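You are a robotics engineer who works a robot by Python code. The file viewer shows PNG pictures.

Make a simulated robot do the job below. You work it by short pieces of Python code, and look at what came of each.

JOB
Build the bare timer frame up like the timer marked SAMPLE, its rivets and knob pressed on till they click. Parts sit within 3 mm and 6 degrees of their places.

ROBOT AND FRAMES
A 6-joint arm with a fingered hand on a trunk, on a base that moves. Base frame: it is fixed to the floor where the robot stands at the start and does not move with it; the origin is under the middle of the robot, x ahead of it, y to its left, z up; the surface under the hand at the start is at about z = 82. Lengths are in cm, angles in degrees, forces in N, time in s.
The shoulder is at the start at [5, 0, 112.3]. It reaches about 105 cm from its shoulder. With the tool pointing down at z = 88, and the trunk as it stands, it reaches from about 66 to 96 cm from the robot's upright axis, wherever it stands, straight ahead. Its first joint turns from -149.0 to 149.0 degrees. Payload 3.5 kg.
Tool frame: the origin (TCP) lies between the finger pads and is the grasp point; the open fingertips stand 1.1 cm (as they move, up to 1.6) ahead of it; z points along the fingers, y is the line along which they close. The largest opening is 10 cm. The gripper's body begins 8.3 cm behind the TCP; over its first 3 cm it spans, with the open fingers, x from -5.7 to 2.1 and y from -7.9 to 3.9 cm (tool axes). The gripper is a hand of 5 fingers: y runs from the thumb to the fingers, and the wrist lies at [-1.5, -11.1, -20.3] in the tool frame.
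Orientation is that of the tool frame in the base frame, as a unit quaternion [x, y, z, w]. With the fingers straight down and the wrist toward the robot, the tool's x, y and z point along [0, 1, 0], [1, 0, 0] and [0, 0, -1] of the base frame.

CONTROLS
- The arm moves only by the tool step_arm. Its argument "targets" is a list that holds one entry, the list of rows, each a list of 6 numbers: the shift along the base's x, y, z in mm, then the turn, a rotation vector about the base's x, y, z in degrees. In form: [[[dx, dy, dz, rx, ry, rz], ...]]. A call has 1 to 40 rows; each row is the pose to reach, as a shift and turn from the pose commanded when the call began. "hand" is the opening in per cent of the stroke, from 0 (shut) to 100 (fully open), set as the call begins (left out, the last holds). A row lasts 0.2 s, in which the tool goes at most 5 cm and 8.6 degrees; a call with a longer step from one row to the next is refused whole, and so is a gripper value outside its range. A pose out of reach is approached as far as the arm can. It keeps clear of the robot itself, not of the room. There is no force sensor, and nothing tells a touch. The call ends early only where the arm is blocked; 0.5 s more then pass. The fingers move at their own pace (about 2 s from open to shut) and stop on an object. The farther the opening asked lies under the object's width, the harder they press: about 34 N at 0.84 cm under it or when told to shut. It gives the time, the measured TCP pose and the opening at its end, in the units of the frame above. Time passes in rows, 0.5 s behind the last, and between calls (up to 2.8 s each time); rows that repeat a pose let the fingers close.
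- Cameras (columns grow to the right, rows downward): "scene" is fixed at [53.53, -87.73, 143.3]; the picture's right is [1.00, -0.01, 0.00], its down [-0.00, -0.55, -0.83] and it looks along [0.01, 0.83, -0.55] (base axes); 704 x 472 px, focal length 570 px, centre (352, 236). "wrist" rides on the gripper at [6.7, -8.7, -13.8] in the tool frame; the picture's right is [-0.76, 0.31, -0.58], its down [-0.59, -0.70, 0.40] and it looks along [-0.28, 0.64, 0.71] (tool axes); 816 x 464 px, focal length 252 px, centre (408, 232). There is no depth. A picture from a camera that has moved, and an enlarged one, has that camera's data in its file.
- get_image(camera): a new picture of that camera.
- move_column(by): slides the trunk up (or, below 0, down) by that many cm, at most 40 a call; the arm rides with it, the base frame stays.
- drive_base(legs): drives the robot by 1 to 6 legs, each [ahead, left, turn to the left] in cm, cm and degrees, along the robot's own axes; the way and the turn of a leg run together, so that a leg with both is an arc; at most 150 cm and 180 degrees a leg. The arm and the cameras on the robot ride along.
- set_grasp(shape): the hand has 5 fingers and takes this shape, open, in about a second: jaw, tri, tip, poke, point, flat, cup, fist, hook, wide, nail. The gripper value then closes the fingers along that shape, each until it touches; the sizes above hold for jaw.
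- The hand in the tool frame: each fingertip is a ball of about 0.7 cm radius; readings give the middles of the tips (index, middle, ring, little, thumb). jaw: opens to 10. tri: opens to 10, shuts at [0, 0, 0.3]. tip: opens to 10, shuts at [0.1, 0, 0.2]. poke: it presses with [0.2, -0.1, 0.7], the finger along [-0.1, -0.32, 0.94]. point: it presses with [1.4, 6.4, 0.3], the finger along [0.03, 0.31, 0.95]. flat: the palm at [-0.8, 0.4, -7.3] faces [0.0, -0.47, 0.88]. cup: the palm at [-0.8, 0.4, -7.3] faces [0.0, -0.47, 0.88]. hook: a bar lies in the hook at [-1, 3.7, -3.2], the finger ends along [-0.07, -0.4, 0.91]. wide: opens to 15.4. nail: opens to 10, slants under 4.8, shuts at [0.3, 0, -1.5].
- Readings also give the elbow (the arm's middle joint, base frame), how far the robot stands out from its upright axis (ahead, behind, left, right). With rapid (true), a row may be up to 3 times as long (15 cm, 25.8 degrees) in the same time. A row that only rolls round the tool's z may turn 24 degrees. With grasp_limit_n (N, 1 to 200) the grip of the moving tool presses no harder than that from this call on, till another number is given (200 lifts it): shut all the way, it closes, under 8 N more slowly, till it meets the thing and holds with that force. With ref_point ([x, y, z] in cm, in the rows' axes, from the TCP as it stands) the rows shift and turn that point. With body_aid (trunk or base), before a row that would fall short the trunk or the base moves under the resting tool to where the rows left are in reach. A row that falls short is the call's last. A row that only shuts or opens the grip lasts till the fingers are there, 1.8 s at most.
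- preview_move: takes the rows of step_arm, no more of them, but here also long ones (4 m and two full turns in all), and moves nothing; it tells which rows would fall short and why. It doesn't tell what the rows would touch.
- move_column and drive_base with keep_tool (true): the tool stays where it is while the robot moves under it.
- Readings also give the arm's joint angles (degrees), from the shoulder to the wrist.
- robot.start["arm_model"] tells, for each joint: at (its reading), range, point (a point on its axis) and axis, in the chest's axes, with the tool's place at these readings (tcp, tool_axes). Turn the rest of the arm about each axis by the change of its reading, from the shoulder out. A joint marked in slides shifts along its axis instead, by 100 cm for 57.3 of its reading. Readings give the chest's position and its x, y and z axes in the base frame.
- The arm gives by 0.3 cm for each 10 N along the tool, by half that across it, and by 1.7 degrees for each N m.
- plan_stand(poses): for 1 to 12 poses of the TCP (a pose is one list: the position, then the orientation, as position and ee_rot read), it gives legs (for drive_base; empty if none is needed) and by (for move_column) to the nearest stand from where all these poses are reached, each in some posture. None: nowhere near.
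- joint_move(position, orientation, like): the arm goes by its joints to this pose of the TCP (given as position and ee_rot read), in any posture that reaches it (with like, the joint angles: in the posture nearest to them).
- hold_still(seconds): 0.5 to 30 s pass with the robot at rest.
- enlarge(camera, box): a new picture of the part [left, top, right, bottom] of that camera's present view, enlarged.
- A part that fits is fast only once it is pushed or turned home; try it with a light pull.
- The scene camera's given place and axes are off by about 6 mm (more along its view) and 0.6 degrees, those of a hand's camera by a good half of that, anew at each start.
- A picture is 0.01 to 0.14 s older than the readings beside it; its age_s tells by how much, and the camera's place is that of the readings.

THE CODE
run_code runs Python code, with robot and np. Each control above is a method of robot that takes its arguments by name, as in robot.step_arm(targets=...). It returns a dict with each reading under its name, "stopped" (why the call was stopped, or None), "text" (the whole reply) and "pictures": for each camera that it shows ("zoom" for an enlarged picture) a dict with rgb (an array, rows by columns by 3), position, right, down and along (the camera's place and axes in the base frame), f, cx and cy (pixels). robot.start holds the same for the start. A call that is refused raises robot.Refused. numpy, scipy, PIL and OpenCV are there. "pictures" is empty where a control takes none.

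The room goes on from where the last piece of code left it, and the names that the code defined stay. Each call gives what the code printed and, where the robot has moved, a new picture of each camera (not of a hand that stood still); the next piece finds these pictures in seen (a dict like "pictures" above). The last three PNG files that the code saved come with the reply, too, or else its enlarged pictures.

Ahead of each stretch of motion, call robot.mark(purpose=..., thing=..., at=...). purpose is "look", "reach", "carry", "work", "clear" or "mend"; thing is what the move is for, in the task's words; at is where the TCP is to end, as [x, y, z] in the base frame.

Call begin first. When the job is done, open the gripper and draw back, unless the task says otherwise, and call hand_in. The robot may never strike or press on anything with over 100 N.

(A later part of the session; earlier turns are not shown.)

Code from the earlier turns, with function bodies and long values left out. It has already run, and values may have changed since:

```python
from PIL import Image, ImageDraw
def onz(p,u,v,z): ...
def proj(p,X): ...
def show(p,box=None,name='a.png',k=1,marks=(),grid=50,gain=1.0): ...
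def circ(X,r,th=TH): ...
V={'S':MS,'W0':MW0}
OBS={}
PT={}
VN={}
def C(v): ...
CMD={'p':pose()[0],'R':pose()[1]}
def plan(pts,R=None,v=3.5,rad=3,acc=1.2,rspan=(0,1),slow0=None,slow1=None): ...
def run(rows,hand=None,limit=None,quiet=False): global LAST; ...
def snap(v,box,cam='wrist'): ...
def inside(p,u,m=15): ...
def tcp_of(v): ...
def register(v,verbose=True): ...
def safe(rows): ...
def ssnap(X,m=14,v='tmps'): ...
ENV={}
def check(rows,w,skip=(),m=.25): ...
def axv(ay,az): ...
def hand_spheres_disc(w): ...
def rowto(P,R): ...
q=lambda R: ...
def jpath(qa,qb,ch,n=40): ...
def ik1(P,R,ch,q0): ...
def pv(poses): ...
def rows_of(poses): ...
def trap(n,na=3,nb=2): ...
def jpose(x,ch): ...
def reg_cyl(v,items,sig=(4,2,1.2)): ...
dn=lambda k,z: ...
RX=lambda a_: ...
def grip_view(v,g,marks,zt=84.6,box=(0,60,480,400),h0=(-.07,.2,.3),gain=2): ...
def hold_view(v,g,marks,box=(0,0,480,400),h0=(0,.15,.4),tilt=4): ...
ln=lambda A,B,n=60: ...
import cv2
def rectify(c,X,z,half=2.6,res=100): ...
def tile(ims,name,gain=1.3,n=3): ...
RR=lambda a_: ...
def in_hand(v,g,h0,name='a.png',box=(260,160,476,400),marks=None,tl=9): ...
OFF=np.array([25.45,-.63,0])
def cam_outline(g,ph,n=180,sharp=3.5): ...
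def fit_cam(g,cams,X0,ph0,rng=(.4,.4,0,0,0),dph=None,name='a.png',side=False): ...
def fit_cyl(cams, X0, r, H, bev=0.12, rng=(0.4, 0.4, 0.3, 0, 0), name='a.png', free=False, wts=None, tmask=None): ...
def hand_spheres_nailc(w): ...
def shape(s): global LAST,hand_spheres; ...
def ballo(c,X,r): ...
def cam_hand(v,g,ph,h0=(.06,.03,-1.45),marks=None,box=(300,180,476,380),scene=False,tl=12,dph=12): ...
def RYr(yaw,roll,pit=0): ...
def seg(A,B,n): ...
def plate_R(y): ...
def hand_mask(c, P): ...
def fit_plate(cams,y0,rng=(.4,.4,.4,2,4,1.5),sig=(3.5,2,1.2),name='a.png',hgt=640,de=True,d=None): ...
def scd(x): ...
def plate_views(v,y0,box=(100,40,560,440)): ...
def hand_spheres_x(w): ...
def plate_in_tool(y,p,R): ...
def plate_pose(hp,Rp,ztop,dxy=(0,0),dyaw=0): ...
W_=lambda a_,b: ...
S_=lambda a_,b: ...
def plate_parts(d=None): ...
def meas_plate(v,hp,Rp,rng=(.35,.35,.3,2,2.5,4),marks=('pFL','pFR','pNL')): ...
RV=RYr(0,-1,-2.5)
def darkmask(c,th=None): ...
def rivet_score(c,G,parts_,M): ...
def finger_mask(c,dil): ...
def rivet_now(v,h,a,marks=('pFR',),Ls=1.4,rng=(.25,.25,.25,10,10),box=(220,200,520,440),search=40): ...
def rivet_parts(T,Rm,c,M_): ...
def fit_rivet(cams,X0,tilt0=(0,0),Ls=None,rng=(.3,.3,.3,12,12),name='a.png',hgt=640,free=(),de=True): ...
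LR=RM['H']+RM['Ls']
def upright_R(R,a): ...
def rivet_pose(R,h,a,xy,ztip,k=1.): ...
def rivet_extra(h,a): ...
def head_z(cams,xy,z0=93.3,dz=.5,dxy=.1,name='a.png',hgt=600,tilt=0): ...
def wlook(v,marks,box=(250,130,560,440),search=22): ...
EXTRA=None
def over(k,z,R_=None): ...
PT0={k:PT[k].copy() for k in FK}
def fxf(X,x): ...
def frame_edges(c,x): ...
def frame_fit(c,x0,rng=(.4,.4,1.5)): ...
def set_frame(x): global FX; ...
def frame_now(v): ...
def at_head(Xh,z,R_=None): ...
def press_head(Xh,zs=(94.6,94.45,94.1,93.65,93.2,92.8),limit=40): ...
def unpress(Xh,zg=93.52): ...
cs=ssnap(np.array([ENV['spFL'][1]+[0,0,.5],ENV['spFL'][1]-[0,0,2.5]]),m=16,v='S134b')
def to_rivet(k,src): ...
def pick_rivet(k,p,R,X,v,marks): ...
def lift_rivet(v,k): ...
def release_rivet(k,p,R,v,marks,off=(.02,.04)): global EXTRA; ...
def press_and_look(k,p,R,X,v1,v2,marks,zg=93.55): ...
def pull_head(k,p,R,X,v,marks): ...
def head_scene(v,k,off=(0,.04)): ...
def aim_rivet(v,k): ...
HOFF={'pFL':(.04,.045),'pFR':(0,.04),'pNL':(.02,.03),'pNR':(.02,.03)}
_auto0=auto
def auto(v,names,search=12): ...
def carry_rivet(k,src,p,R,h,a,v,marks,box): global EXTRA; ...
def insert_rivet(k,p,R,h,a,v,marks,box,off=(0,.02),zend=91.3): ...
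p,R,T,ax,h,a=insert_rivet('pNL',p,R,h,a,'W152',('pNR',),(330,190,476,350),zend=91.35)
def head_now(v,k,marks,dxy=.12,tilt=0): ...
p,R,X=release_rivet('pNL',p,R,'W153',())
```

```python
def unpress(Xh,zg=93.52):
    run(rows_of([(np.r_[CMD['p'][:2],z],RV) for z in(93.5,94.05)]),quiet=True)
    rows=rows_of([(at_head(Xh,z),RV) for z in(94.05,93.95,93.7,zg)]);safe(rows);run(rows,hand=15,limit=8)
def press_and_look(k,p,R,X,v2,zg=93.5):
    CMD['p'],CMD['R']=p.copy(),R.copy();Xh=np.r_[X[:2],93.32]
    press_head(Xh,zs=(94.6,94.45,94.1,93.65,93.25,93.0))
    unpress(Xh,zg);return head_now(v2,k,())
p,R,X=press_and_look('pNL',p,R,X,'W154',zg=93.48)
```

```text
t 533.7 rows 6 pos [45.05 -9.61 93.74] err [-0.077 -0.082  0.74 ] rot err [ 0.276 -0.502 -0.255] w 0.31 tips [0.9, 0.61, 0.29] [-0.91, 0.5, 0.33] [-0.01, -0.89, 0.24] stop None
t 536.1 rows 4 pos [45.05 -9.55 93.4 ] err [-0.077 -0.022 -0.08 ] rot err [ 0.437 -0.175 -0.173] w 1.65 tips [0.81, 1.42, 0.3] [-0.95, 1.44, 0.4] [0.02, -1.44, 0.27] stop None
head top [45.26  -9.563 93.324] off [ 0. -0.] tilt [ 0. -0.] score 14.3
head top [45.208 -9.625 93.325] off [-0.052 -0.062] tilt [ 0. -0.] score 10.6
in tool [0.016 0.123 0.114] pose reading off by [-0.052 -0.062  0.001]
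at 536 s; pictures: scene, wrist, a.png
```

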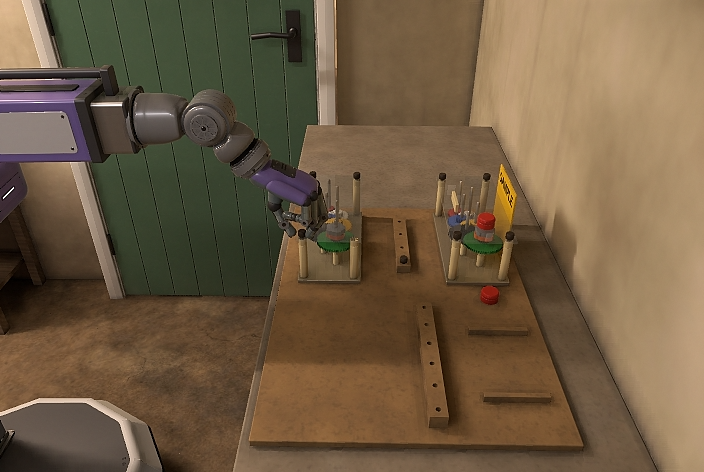

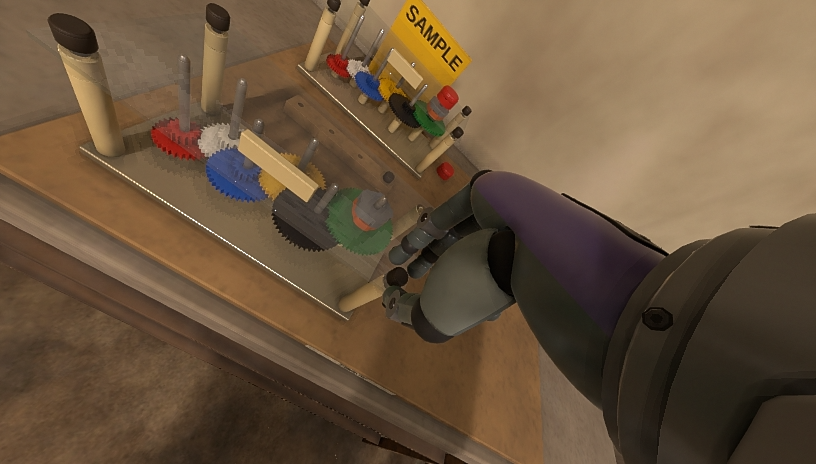

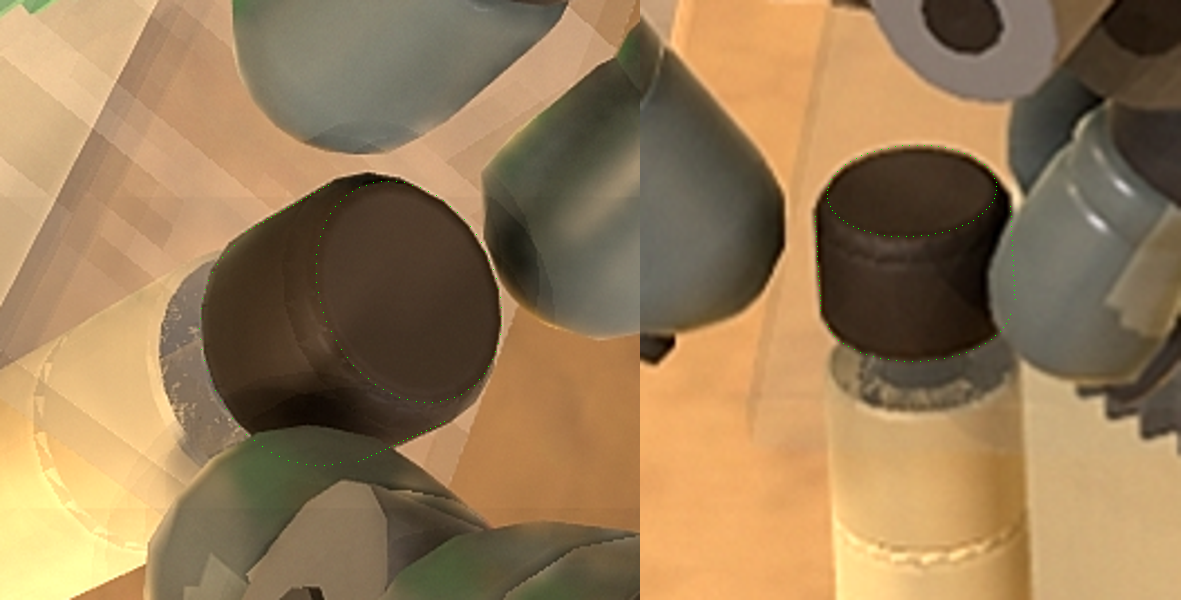

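```python
def pull_head(k,v):
    robot.mark(purpose='work',thing='rivet',at=(CMD['p']+[0,0,.2]).round(2).tolist())
    run(np.zeros((4,6)),hand=6,limit=2.6)
    run([[0,0,1.1,0,0,0],[0,0,2.2,0,0,0]])
    return head_scene(v,k,HOFF[k])
pull_head('pNL','S155')
```

```text
t 537.7 rows 4 pos [45.01 -9.56 93.43] err [-0.117 -0.032 -0.05 ] rot err [ 0.275 -0.013 -0.178] w 0.88 tips [0.82, 1.29, 0.27] [-0.89, 1.03, 0.3] [0.02, -1.16, 0.3] stop None
t 538.6 rows 2 pos [45.12 -9.56 93.7 ] err [-0.007 -0.032  0.   ] rot err [ 0.275 -0.013 -0.178] w 0.83 tips [0.82, 1.29, 0.27] [-0.99, 0.97, 0.29] [0.02, -1.16, 0.3] stop None
head top [45.26  -9.563 93.319] off [ 0. -0.] tilt [-0.  0.] score 8.9
at 539 s; pictures: scene, wrist, a.png
```

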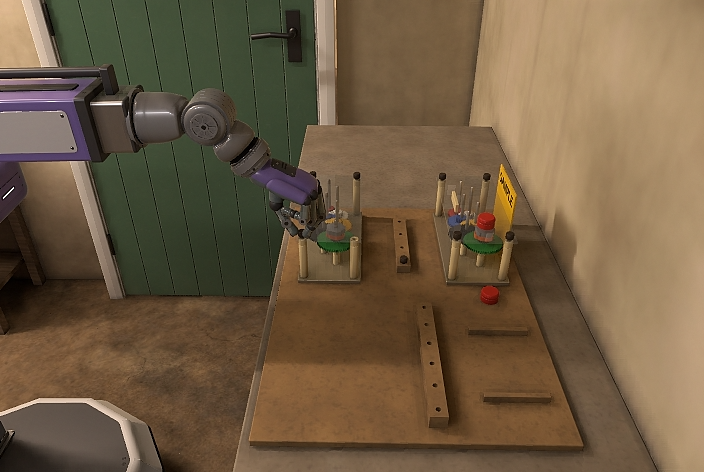

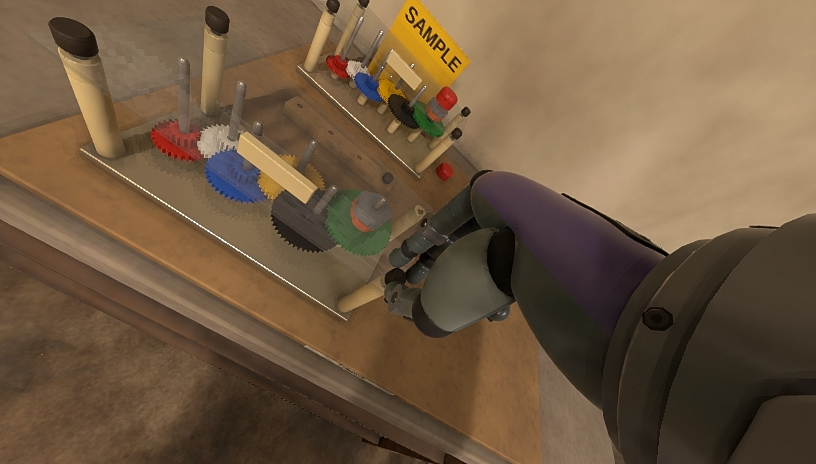

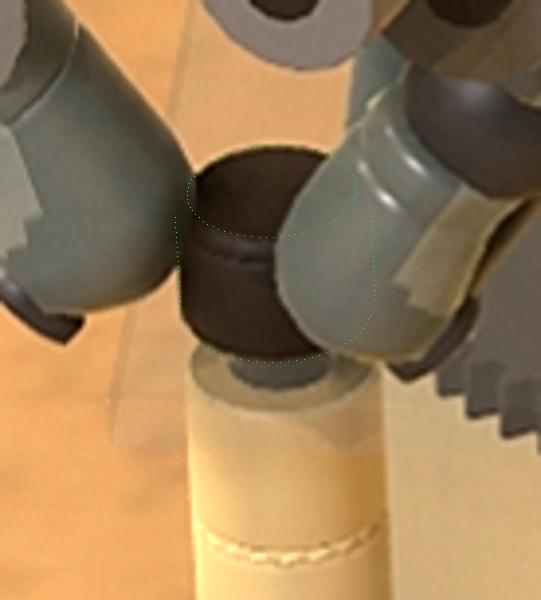

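```python
ENV['rNL']=('c',np.r_[PT['pNL'][:2],93.35],.7,92.2)
to_rivet('v1','pNL')
p,R,X=aim_rivet('W156','v1')
```

```text
clearance (0.73, 'plate', 'thumb', [62.6, -6.5, 87.7])
t 543.3 rows 10 pos [62.66 -6.6  87.5 ] err [ 0.076 -0.119 -0.2  ] rot err [ 0.275 -0.013 -0.178] w 2.51 tips [0.82, 1.89, 0.41] [-0.87, 1.85, 0.24] [0.06, -2.03, 0.28] stop None
head top [62.624 -6.631 85.821] off [-0.029 -0.09 ] tilt [-0. -0.] score 14.6
head top [62.678 -6.624 85.822] off [0.054 0.007] tilt [-0.  0.] score 7.1
in tool [ 0.004 -0.102  1.825] pose reading off by [0.054 0.007 0.001]
at 543 s; pictures: scene, wrist, b.png, a.png
```

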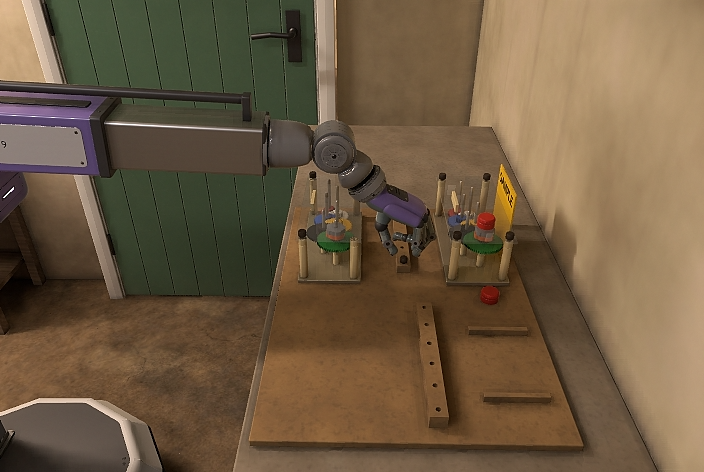

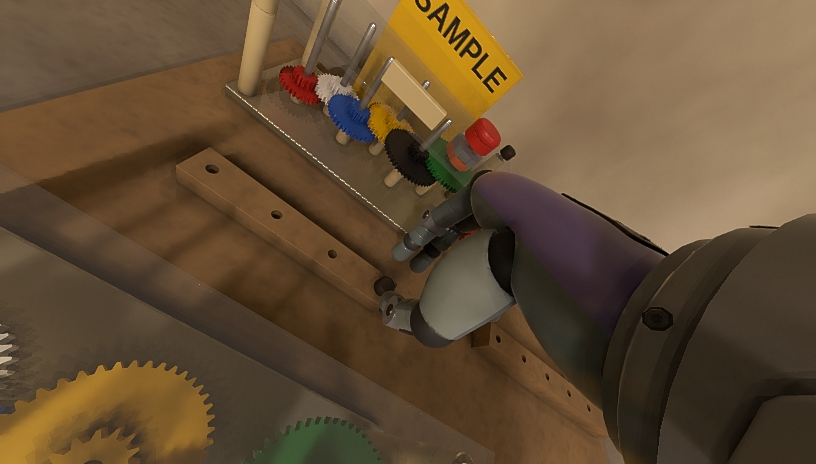

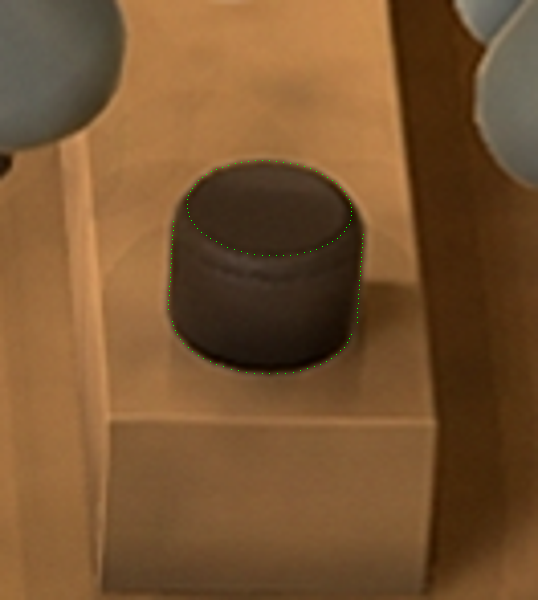

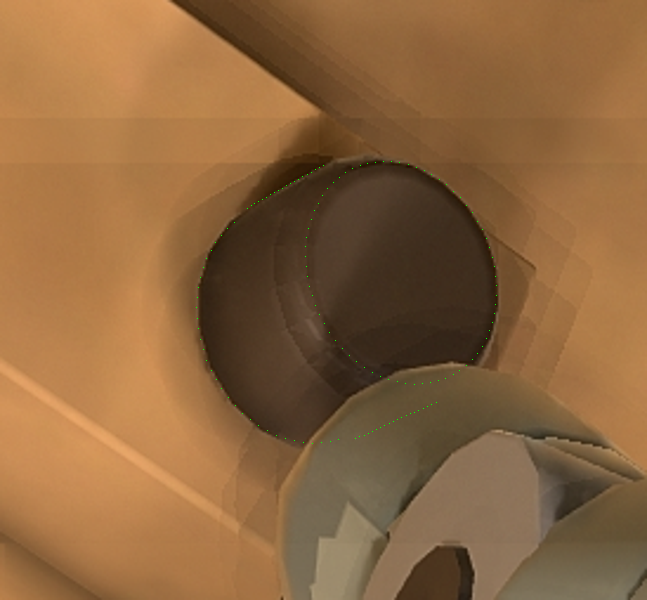

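```python
HV=np.array([0.0,.2,.07])
p,R,X,h=pick_rivet('v1',p,R,X,'W157',())
```

```text
clearance (0.73, 'plate', 'thumb', [62.6, -6.6, 86.9])
t 546.2 rows 2 pos [62.53 -6.56 86.04] err [0.109 0.07  0.158] rot err [-0.377 -0.012 -0.03 ] w 1.02 tips [0.85, 1.17, 0.3] [-0.87, 0.91, 0.29] [0.11, -1.04, 0.25] stop None
head top [62.778 -6.576 85.86 ] off [0.154 0.055] tilt [2.768 3.6  ] score 9.6
in tool [-0.083  0.278  0.005]
at 546 s; pictures: scene, wrist, b.png
```

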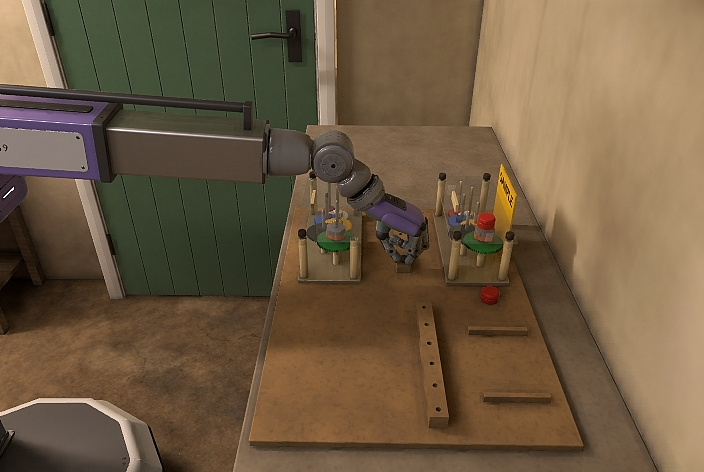

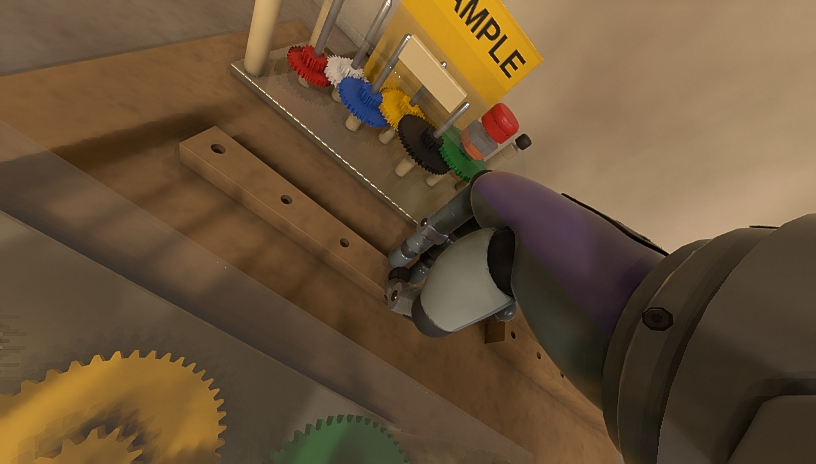

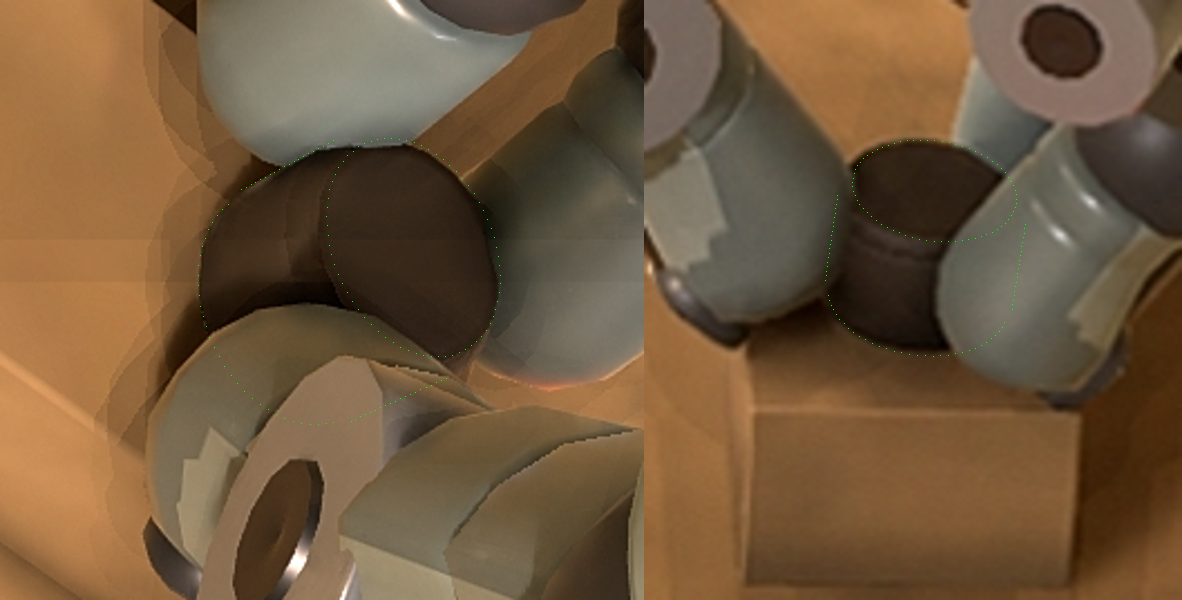

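```python
h=np.array([-.07,.32,.08]);a=np.array([-.05,.13,-.99]);k='pNR'
robot.mark(purpose='carry',thing='rivet',at=np.r_[PT[k][:2],93.8].round(1).tolist())
EXTRA=rivet_extra(h,a);ENV.pop('v1',None)
Pt,Rt=rivet_pose(CMD['R'],h,a,PT[k][:2]+[.0,.02],92.72)
P0=CMD['p'];d=(Pt-P0)[:2];d/=np.linalg.norm(d)
rows=plan([[P0[0]+.03,P0[1],88.5],[P0[0],P0[1],96.8],np.r_[Pt[:2]-d*1.5,96.8],Pt+[0,0,.9],Pt],Rt,v=2.6,rad=3,acc=.8,rspan=(.4,.9),slow0=(1.6,.55),slow1=(1,.6))
print(rows[:6].round(1));check(rows,1.2,skip=('rivrack','board'),m=.3);safe(rows);run(rows)
frame_now('S158f')
p,R,T,ax,h,a=rivet_now('W158',h,a,marks=('pNR','rNL'),box=(250,200,476,464),search=22,rng=(.3,.3,.3,8,8))
print('tip off',T-ax*LR-PT[k])
```

```text
[[ 0.1  0.   4.9 -0.  -0.   0. ]
 [ 0.1  0.  10.1 -0.  -0.   0. ]
 [ 0.1  0.  15.4 -0.  -0.   0. ]
 [ 0.2  0.  23.7 -0.  -0.   0. ]
 [ 0.2  0.  39.4 -0.  -0.   0. ]
 [ 0.2  0.  62.1 -0.  -0.   0. ]]
clearance (0.46, 'plate', 'part', [53.5, -9.8, 95.2])
t 549.4 rows 14 pos [53.39 -9.61 95.15] err [-0.115  0.183 -0.024] rot err [-0.06   0.343  0.212] w 0.92 tips [0.85, 1.17, 0.3] [-0.9, 1.04, 0.41] [0.03, -0.97, 0.21] stop None
frame [ 0.15  -0.257 -0.601]
W158 VN [-0.033  0.005 -0.051 -0.054 -0.354 -0.025] res {'pNR': 1.4, 'rNL': 0.5} tcp [53.416 -9.933 95.165] tcp-cmd [-0.089 -0.14  -0.008] rot [-0.146  0.275  0.23 ]
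rivet top [53.753 -9.981 95.268] tilt [ 0.676 -2.432] tip [53.856 -9.952 92.841] score 26.1 {}
in tool [-0.054  0.347 -0.057] [-0.064  0.083 -0.994]
tip off [0.009 0.228 0.975]
at 549 s; pictures: scene, wrist, a.png
```

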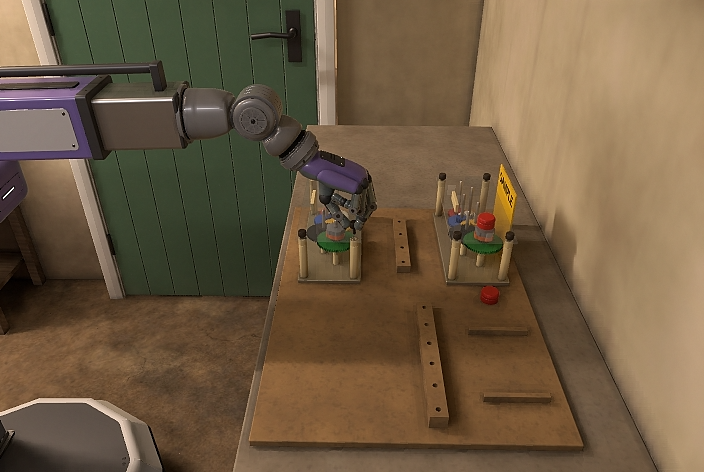

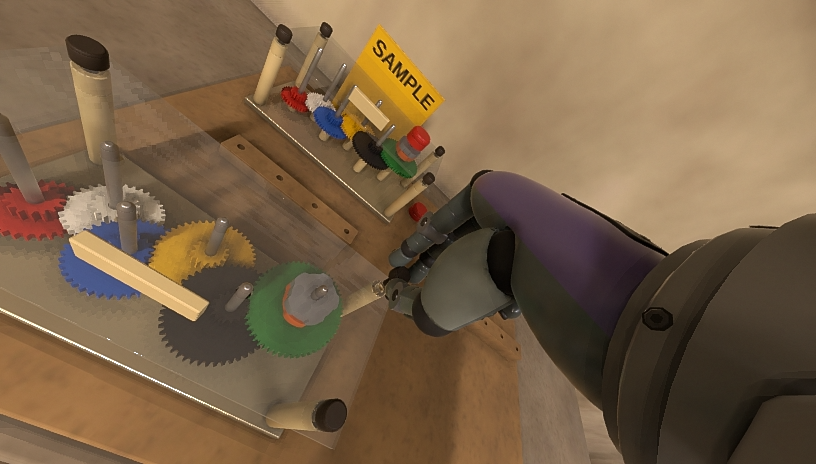

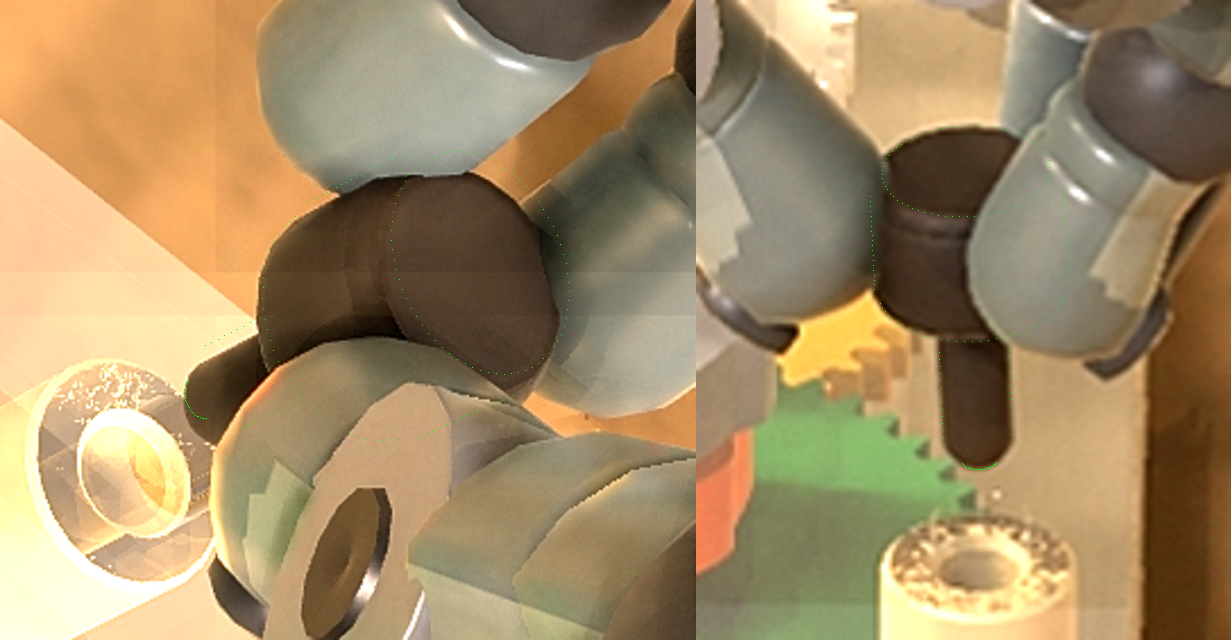

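```python
def shift_at(v0,v1,X,m=22):
    c0,c1=C(v0),C(v1);u0=proj(c0,X);u1=proj(c1,X)
    g0=cv2.cvtColor(c0['rgb'],cv2.COLOR_RGB2GRAY).astype(np.float32);g1=cv2.cvtColor(c1['rgb'],cv2.COLOR_RGB2GRAY).astype(np.float32)
    f=lambda g:cv2.Laplacian(cv2.GaussianBlur(np.log(g+10),(0,0),1.3),cv2.CV_32F)
    t=cv2.getRectSubPix(f(g0),(2*m+1,2*m+1),tuple(map(float,u0)));s=cv2.getRectSubPix(f(g1),(2*m+25,2*m+25),tuple(map(float,u1)))
    r=cv2.matchTemplate(s,t,cv2.TM_CCOEFF_NORMED);r=cv2.resize(r,None,fx=8,fy=8,interpolation=cv2.INTER_CUBIC);j=np.unravel_index(r.argmax(),r.shape)
    du=(np.array([j[1],j[0]])+.5)/8-.5-12;return (onz(c1,*(u1+du),X[2])-X).round(3),round(float(r.max()),2)
for nm,X_ in(('NR base',np.r_[PT0['pNR'][:2]+[.8,-1],84.1]),('NL base',np.r_[PT0['pNL'][:2]+[-.8,-1],84.1]),('NR top',PT0['pNR']-[0,0,.7])):
    print(nm,shift_at('S125b','S158f',X_),shift_at('S151f','S158f',X_))
```

```text
NR base (array([0.016, 0.014, 0.   ]), 0.98) (array([0.005, 0.003, 0.   ]), 0.98)
NL base (array([0.018, 0.02 , 0.   ]), 0.95) (array([0.005, 0.003, 0.   ]), 1.0)
NR top (array([0.012, 0.009, 0.   ]), 0.85) (array([ 0.005, -0.009,  0.   ]), 0.68)
at 549 s; pictures: none, as the robot has not moved
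```

```python
set_frame([.126,.033,-.549]);VN.pop('W158')
for k_ in [k_ for k_ in OBS if k_[0]=='W158']: del OBS[k_]
auto('W158',['pNR','rNL'],search=22);register('W158');p,R=tcp_of('W158')
T,ax,tl_=fit_rivet([C('W158'),C('S158')],T,(0,-1),rng=(.3,.3,.3,6,6));h=R.T@(T-p);a=R.T@ax;print(h,a,'tip off',T-ax*LR-PT['pNR'])
```

```text
W158 VN [-0.007  0.057  0.08  -0.017 -0.209 -0.01 ] res {'pNR': 7.4, 'rNL': 2.6} tcp [53.458 -9.759 95.168] tcp-cmd [-0.047  0.034 -0.006] rot [-0.121  0.326  0.361]
rivet top [53.746 -9.819 95.19 ] tilt [-0.985 -3.058] tip [53.875 -9.861 92.774] score 30.9 {}
[-0.062  0.288  0.017] [-0.035  0.071 -0.997] tip off [0.043 0.025 0.898]
at 549 s; pictures: a.png
```

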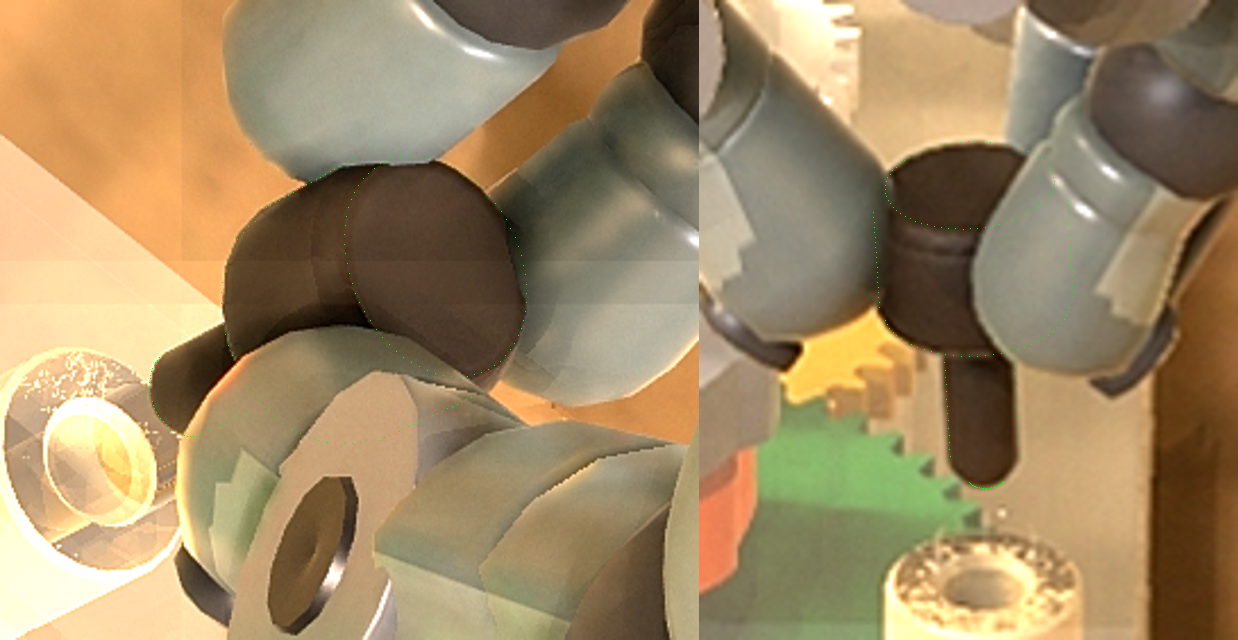

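```python
c=C('W158');u=proj(c,PT['pNR']);tip=T-ax*LR
I1=show(c,np.r_[u-110,u+110],None,k=3.4,gain=1.3,grid=10,marks=[proj(c,circ(PT['pNR'],.7)),proj(c,circ(PT['pNR'],.35)),OBS['W158','pNR'],proj(c,np.array([tip-[0,0,t] for t in np.linspace(0,.9,19)]))])
u=proj(c,PT['rNL']);I2=show(c,np.r_[u-130,u+130],None,k=2.87,gain=1.6,grid=0,marks=[proj(c,circ(PT['rNL'],.59))])
I=Image.new('RGB',(1500,750));I.paste(I1,(0,0));I.paste(I2,(750,0));I.save('a.png')
```

```text
at 549 s; pictures: a.png
```

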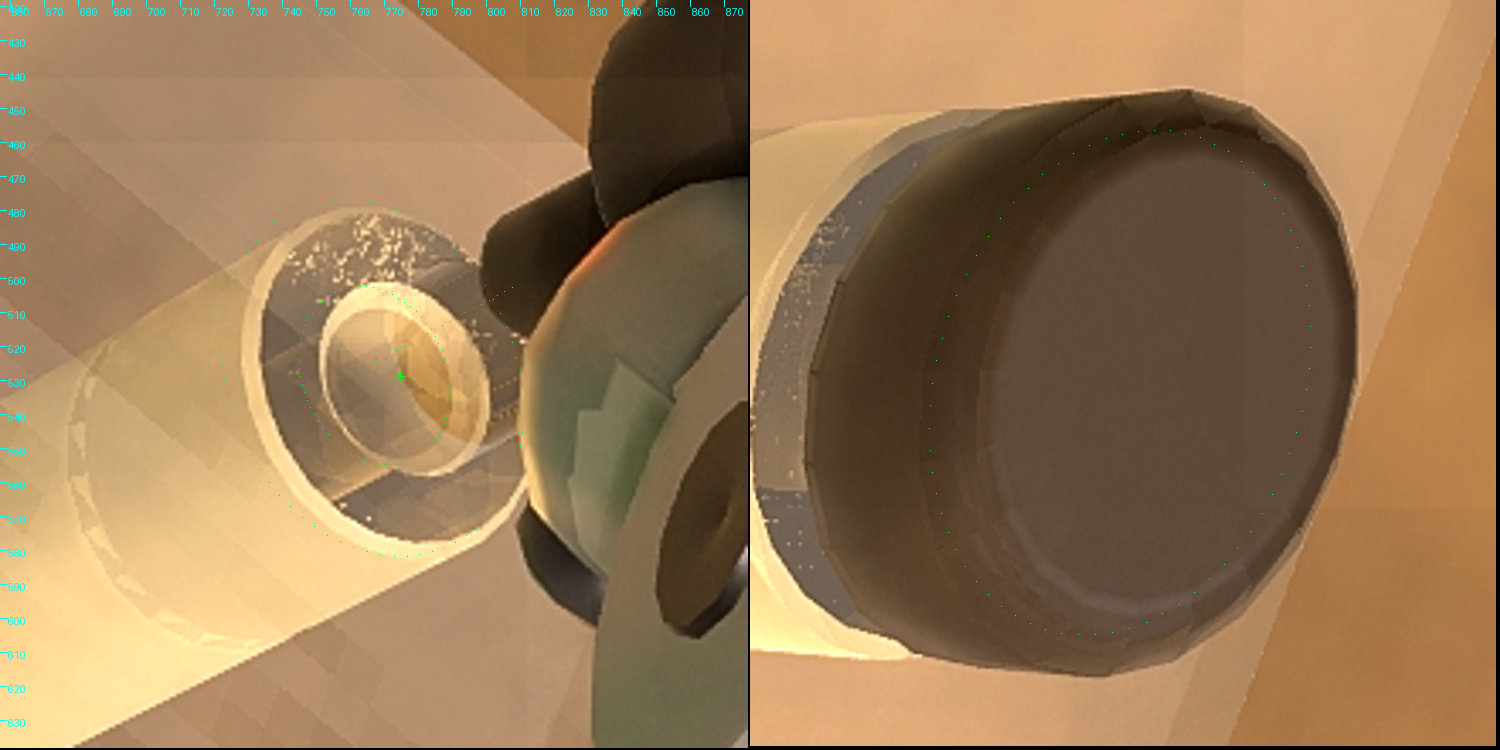

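```python
OBS['W158','rNL']=proj(c,PT['rNL'])+[16,-1];register('W158');p,R=tcp_of('W158')
T,ax,tl_=fit_rivet([C('W158'),C('S158')],T,(0,-1),rng=(.3,.3,.3,6,6));h=R.T@(T-p);a=R.T@ax;print(h,a,'tip off',T-ax*LR-PT['pNR'])
```

```text
W158 VN [-0.014  0.008 -0.031 -0.064 -0.082 -0.034] res {'pNR': 0.8, 'rNL': 0.4} tcp [53.408 -9.653 95.153] tcp-cmd [-0.097  0.14  -0.02 ] rot [-0.127  0.278  0.249]
rivet top [53.747 -9.743 95.126] tilt [-0.975 -2.932] tip [53.871 -9.784 92.71 ] score 30.53 {}
[-0.088  0.333  0.074] [-0.035  0.074 -0.997] tip off [0.039 0.102 0.835]
at 549 s; pictures: a.png
```

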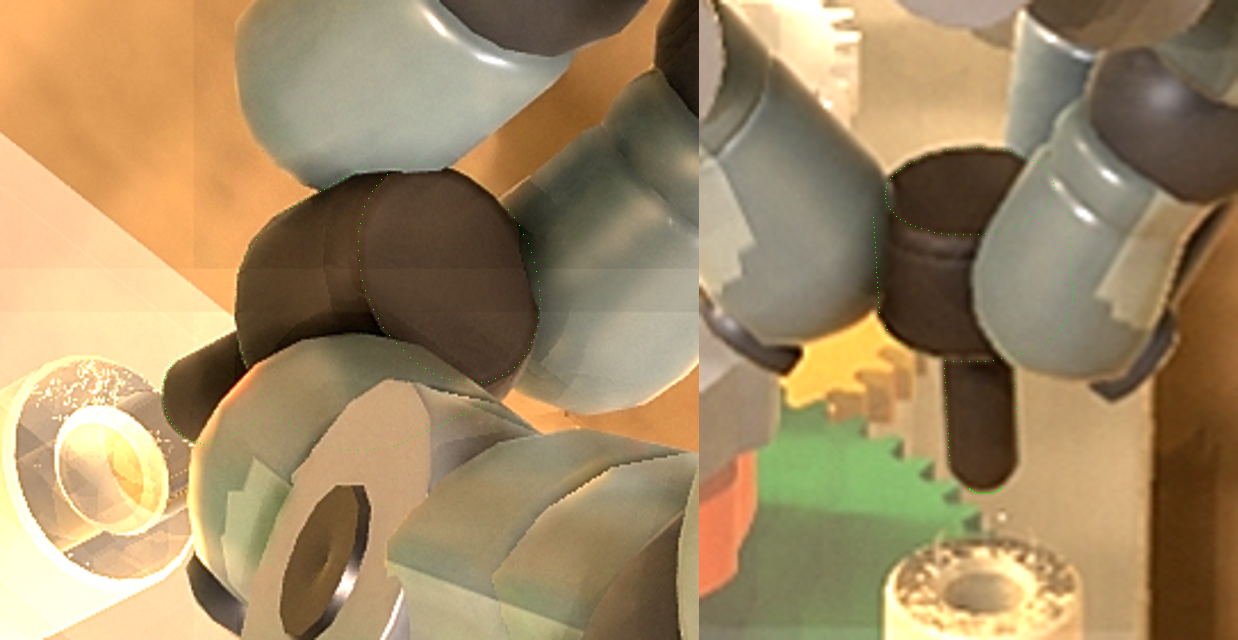

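```python
p,R,T,ax,h,a=insert_rivet('pNR',p,R,h,a,'W159',(),(335,215,470,345),off=(.01,.02),zend=91.35)
```

```text
t 550.7 rows 5 pos [53.55 -9.85 93.86] err [ 0.097 -0.09   0.053] rot err [-0.042 -0.224  0.115] w 0.92 tips [0.85, 1.17, 0.3] [-0.9, 1.04, 0.41] [0.03, -0.97, 0.21] stop None
rivet top [53.718 -9.767 94.102] tilt [-1.505 -4.397] tip [53.904 -9.831 91.68 ] score 16.83 {}
in tool [ 0.025  0.206 -0.172] [-0.014  0.021 -1.   ]
tip off [ 0.071  0.055 -0.185]
at 551 s; pictures: scene, wrist, a.png
```

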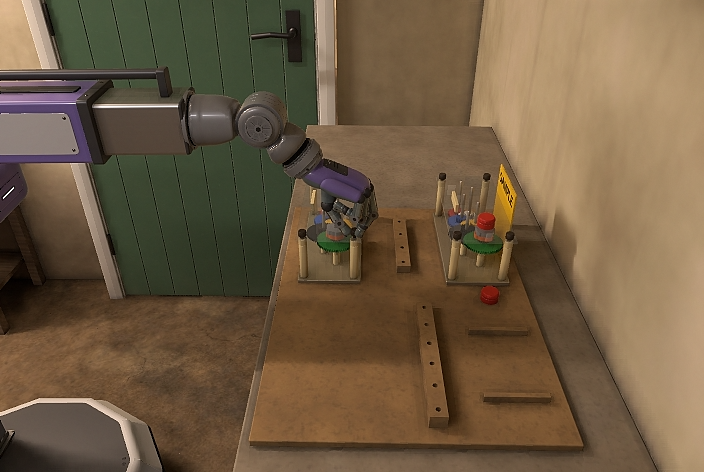

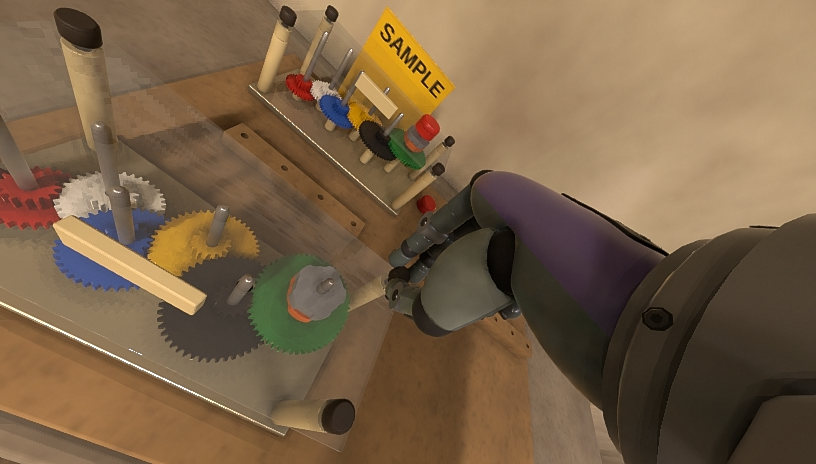

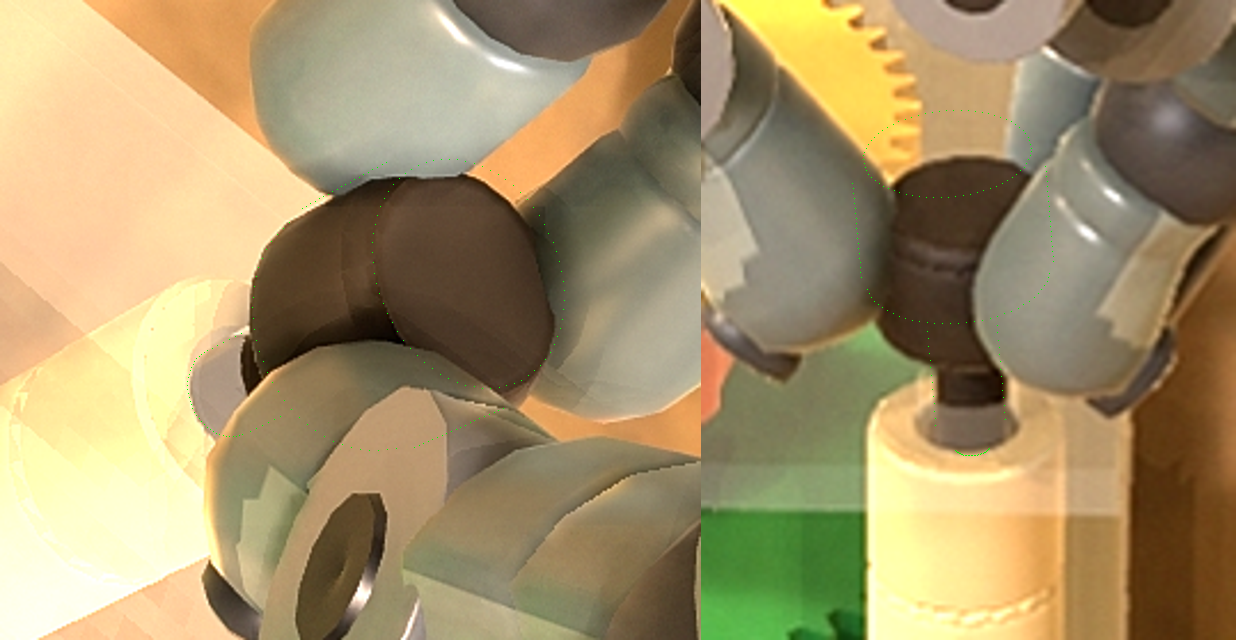

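```python
p,R,X=release_rivet('pNR',CMD['p'].copy(),CMD['R'].copy(),'W160',())
```

```text
t 552.9 rows 4 pos [53.6  -9.94 94.62] err [-0.119 -0.129  0.02 ] rot err [-0.373 -0.176 -0.191] w 1.68 tips [0.92, 1.55, 0.46] [-0.93, 1.66, 0.38] [-0.02, -1.66, 0.22] stop None
head top [53.852 -9.856 93.447] off [ 0. -0.] tilt [-0. -0.] score 11.5
head top [53.751 -9.892 93.447] off [-0.101 -0.036] tilt [-0.  0.] score 10.5
in tool [0.002 0.124 1.23 ] pose reading off by [-0.101 -0.036  0.001]
at 553 s; pictures: scene, wrist, a.png
```

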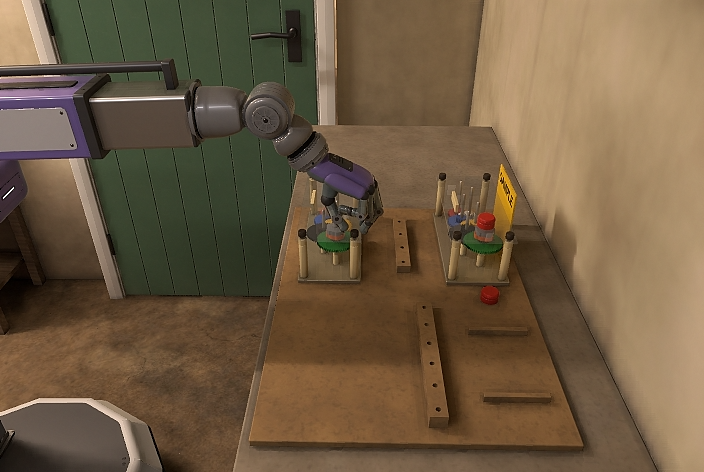

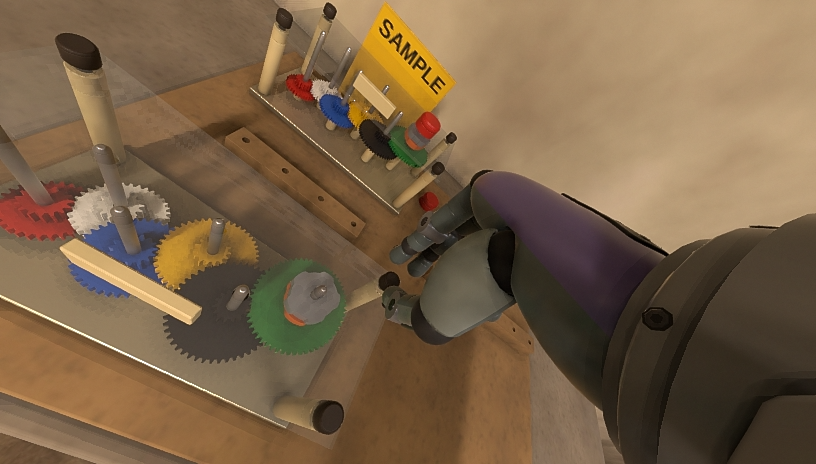

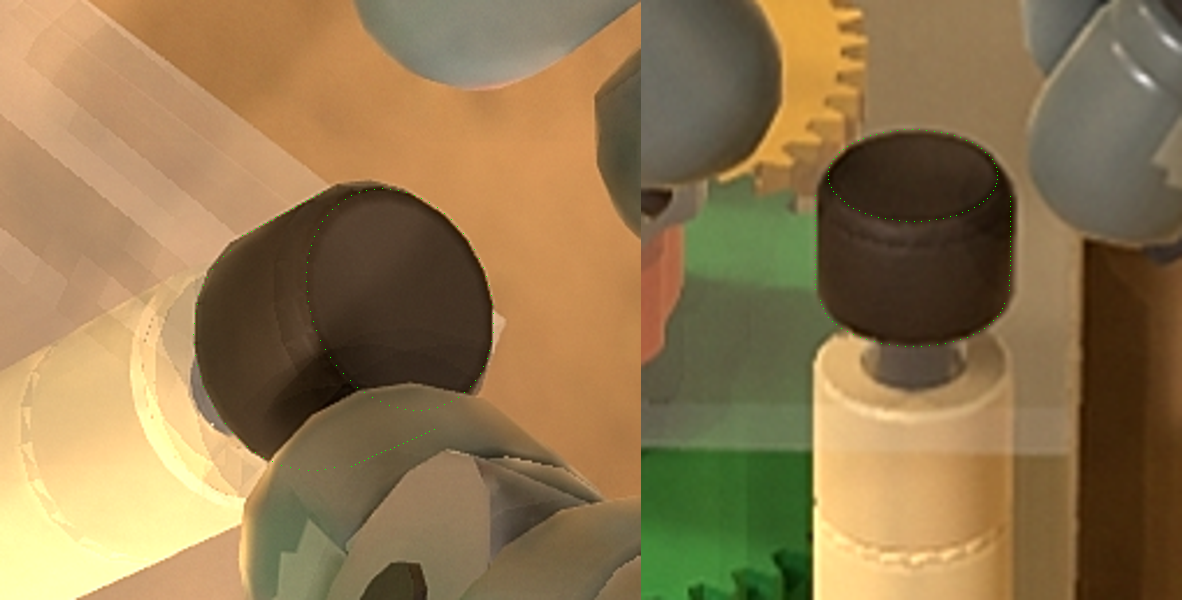

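```python
p,R,X=press_and_look('pNR',p,R,X,'W161',zg=93.55)
```

```text
t 554.3 rows 6 pos [53.56 -9.84 93.87] err [-0.159 -0.019  0.87 ] rot err [ 0.346 -0.579  0.234] w 0.02 tips [0.8, 0.55, 0.06] [-0.92, 0.47, 0.31] [-0.02, -0.85, 0.38] stop None
t 557.4 rows 4 pos [53.88 -9.85 93.57] err [ 0.161 -0.029  0.02 ] rot err [ 0.264 -0.171  0.31 ] w 1.57 tips [0.9, 1.5, 0.44] [-0.87, 1.47, 0.48] [-0.1, -1.54, 0.19] stop None
head top [53.852 -9.856 93.323] off [0. 0.] tilt [-0. -0.] score 11.6
head top [53.928 -9.857 93.323] off [ 0.077 -0.001] tilt [-0.  0.] score 10.6
in tool [-0.034  0.03   0.204] pose reading off by [ 0.077 -0.001  0.   ]
at 557 s; pictures: scene, wrist, a.png
```

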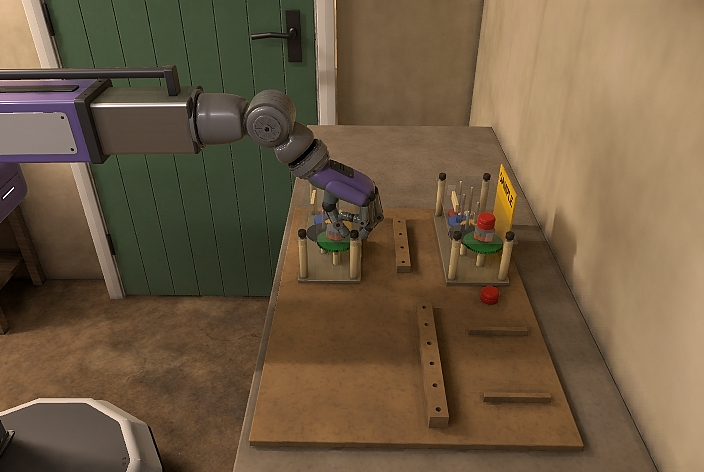

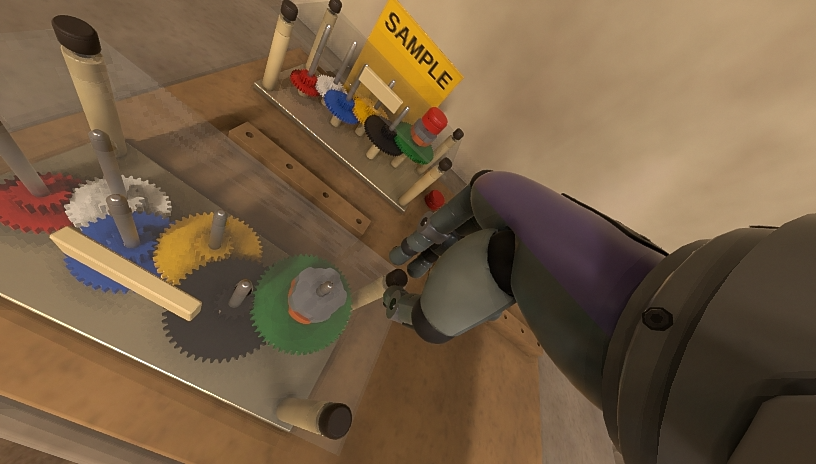

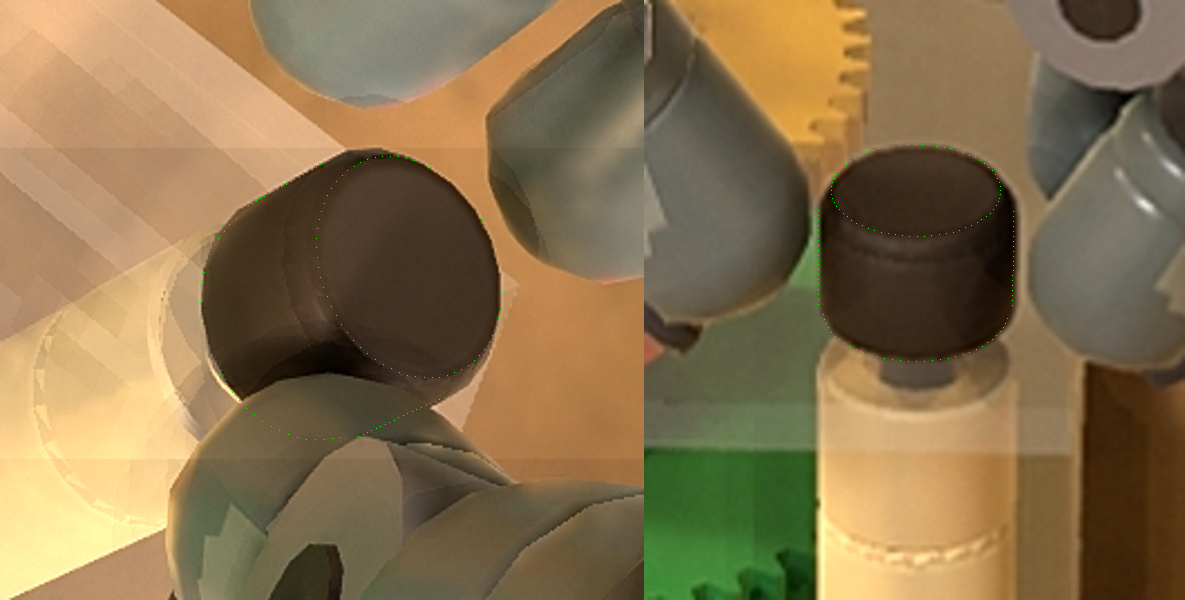

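```python
robot.mark(purpose='work',thing='rivet',at=(CMD['p']+[0,0,.2]).round(2).tolist())
run([[-.8,0,0,0,0,0]]*5,hand=6,limit=2.7)
run([[0,0,1.1,0,0,0],[0,0,2.2,0,0,0]])
head_scene('S162','pNR',HOFF['pNR'])
SK=np.r_[PT0['b6'][:2]+OFF,94.1]
cs=ssnap(np.array([PT['knob']+[-2,0,-2],SK+[2,0,1]]),m=10,v='S162k')
u=proj(C('S162k'),SK);show(cs,None,'b.png',k=2.2,gain=1.4,grid=0)
snap('W162k',[395,95,465,225]);show(C('W162k'),None,'c.png',k=1.8,gain=1.5,grid=0)
```

```text
t 559.3 rows 5 pos [53.73 -9.82 93.59] err [0.091 0.001 0.04 ] rot err [ 0.26  -0.008  0.47 ] w 0.88 tips [0.88, 1.22, 0.28] [-0.96, 1.03, 0.32] [-0.03, -1.25, 0.31] stop None
t 560.2 rows 2 pos [53.79 -9.83 93.72] err [ 0.151 -0.009 -0.05 ] rot err [ 0.098 -0.17   0.468] w 1.04 tips [0.74, 1.08, 0.31] [-0.84, 0.94, 0.34] [-0.03, -1.25, 0.31] stop None
head top [53.852 -9.856 93.316] off [0. 0.] tilt [0. 0.] score 6.1
Traceback (most recent call last):
  File "code323", line 5, in <module>
    SK=np.r_[PT0['b6'][:2]+OFF,94.1]
             ~~~~~~~~~~~~~^~~~
ValueError: operands could not be broadcast together with shapes (2,) (3,)
at 560 s; pictures: scene, wrist, a.png
```

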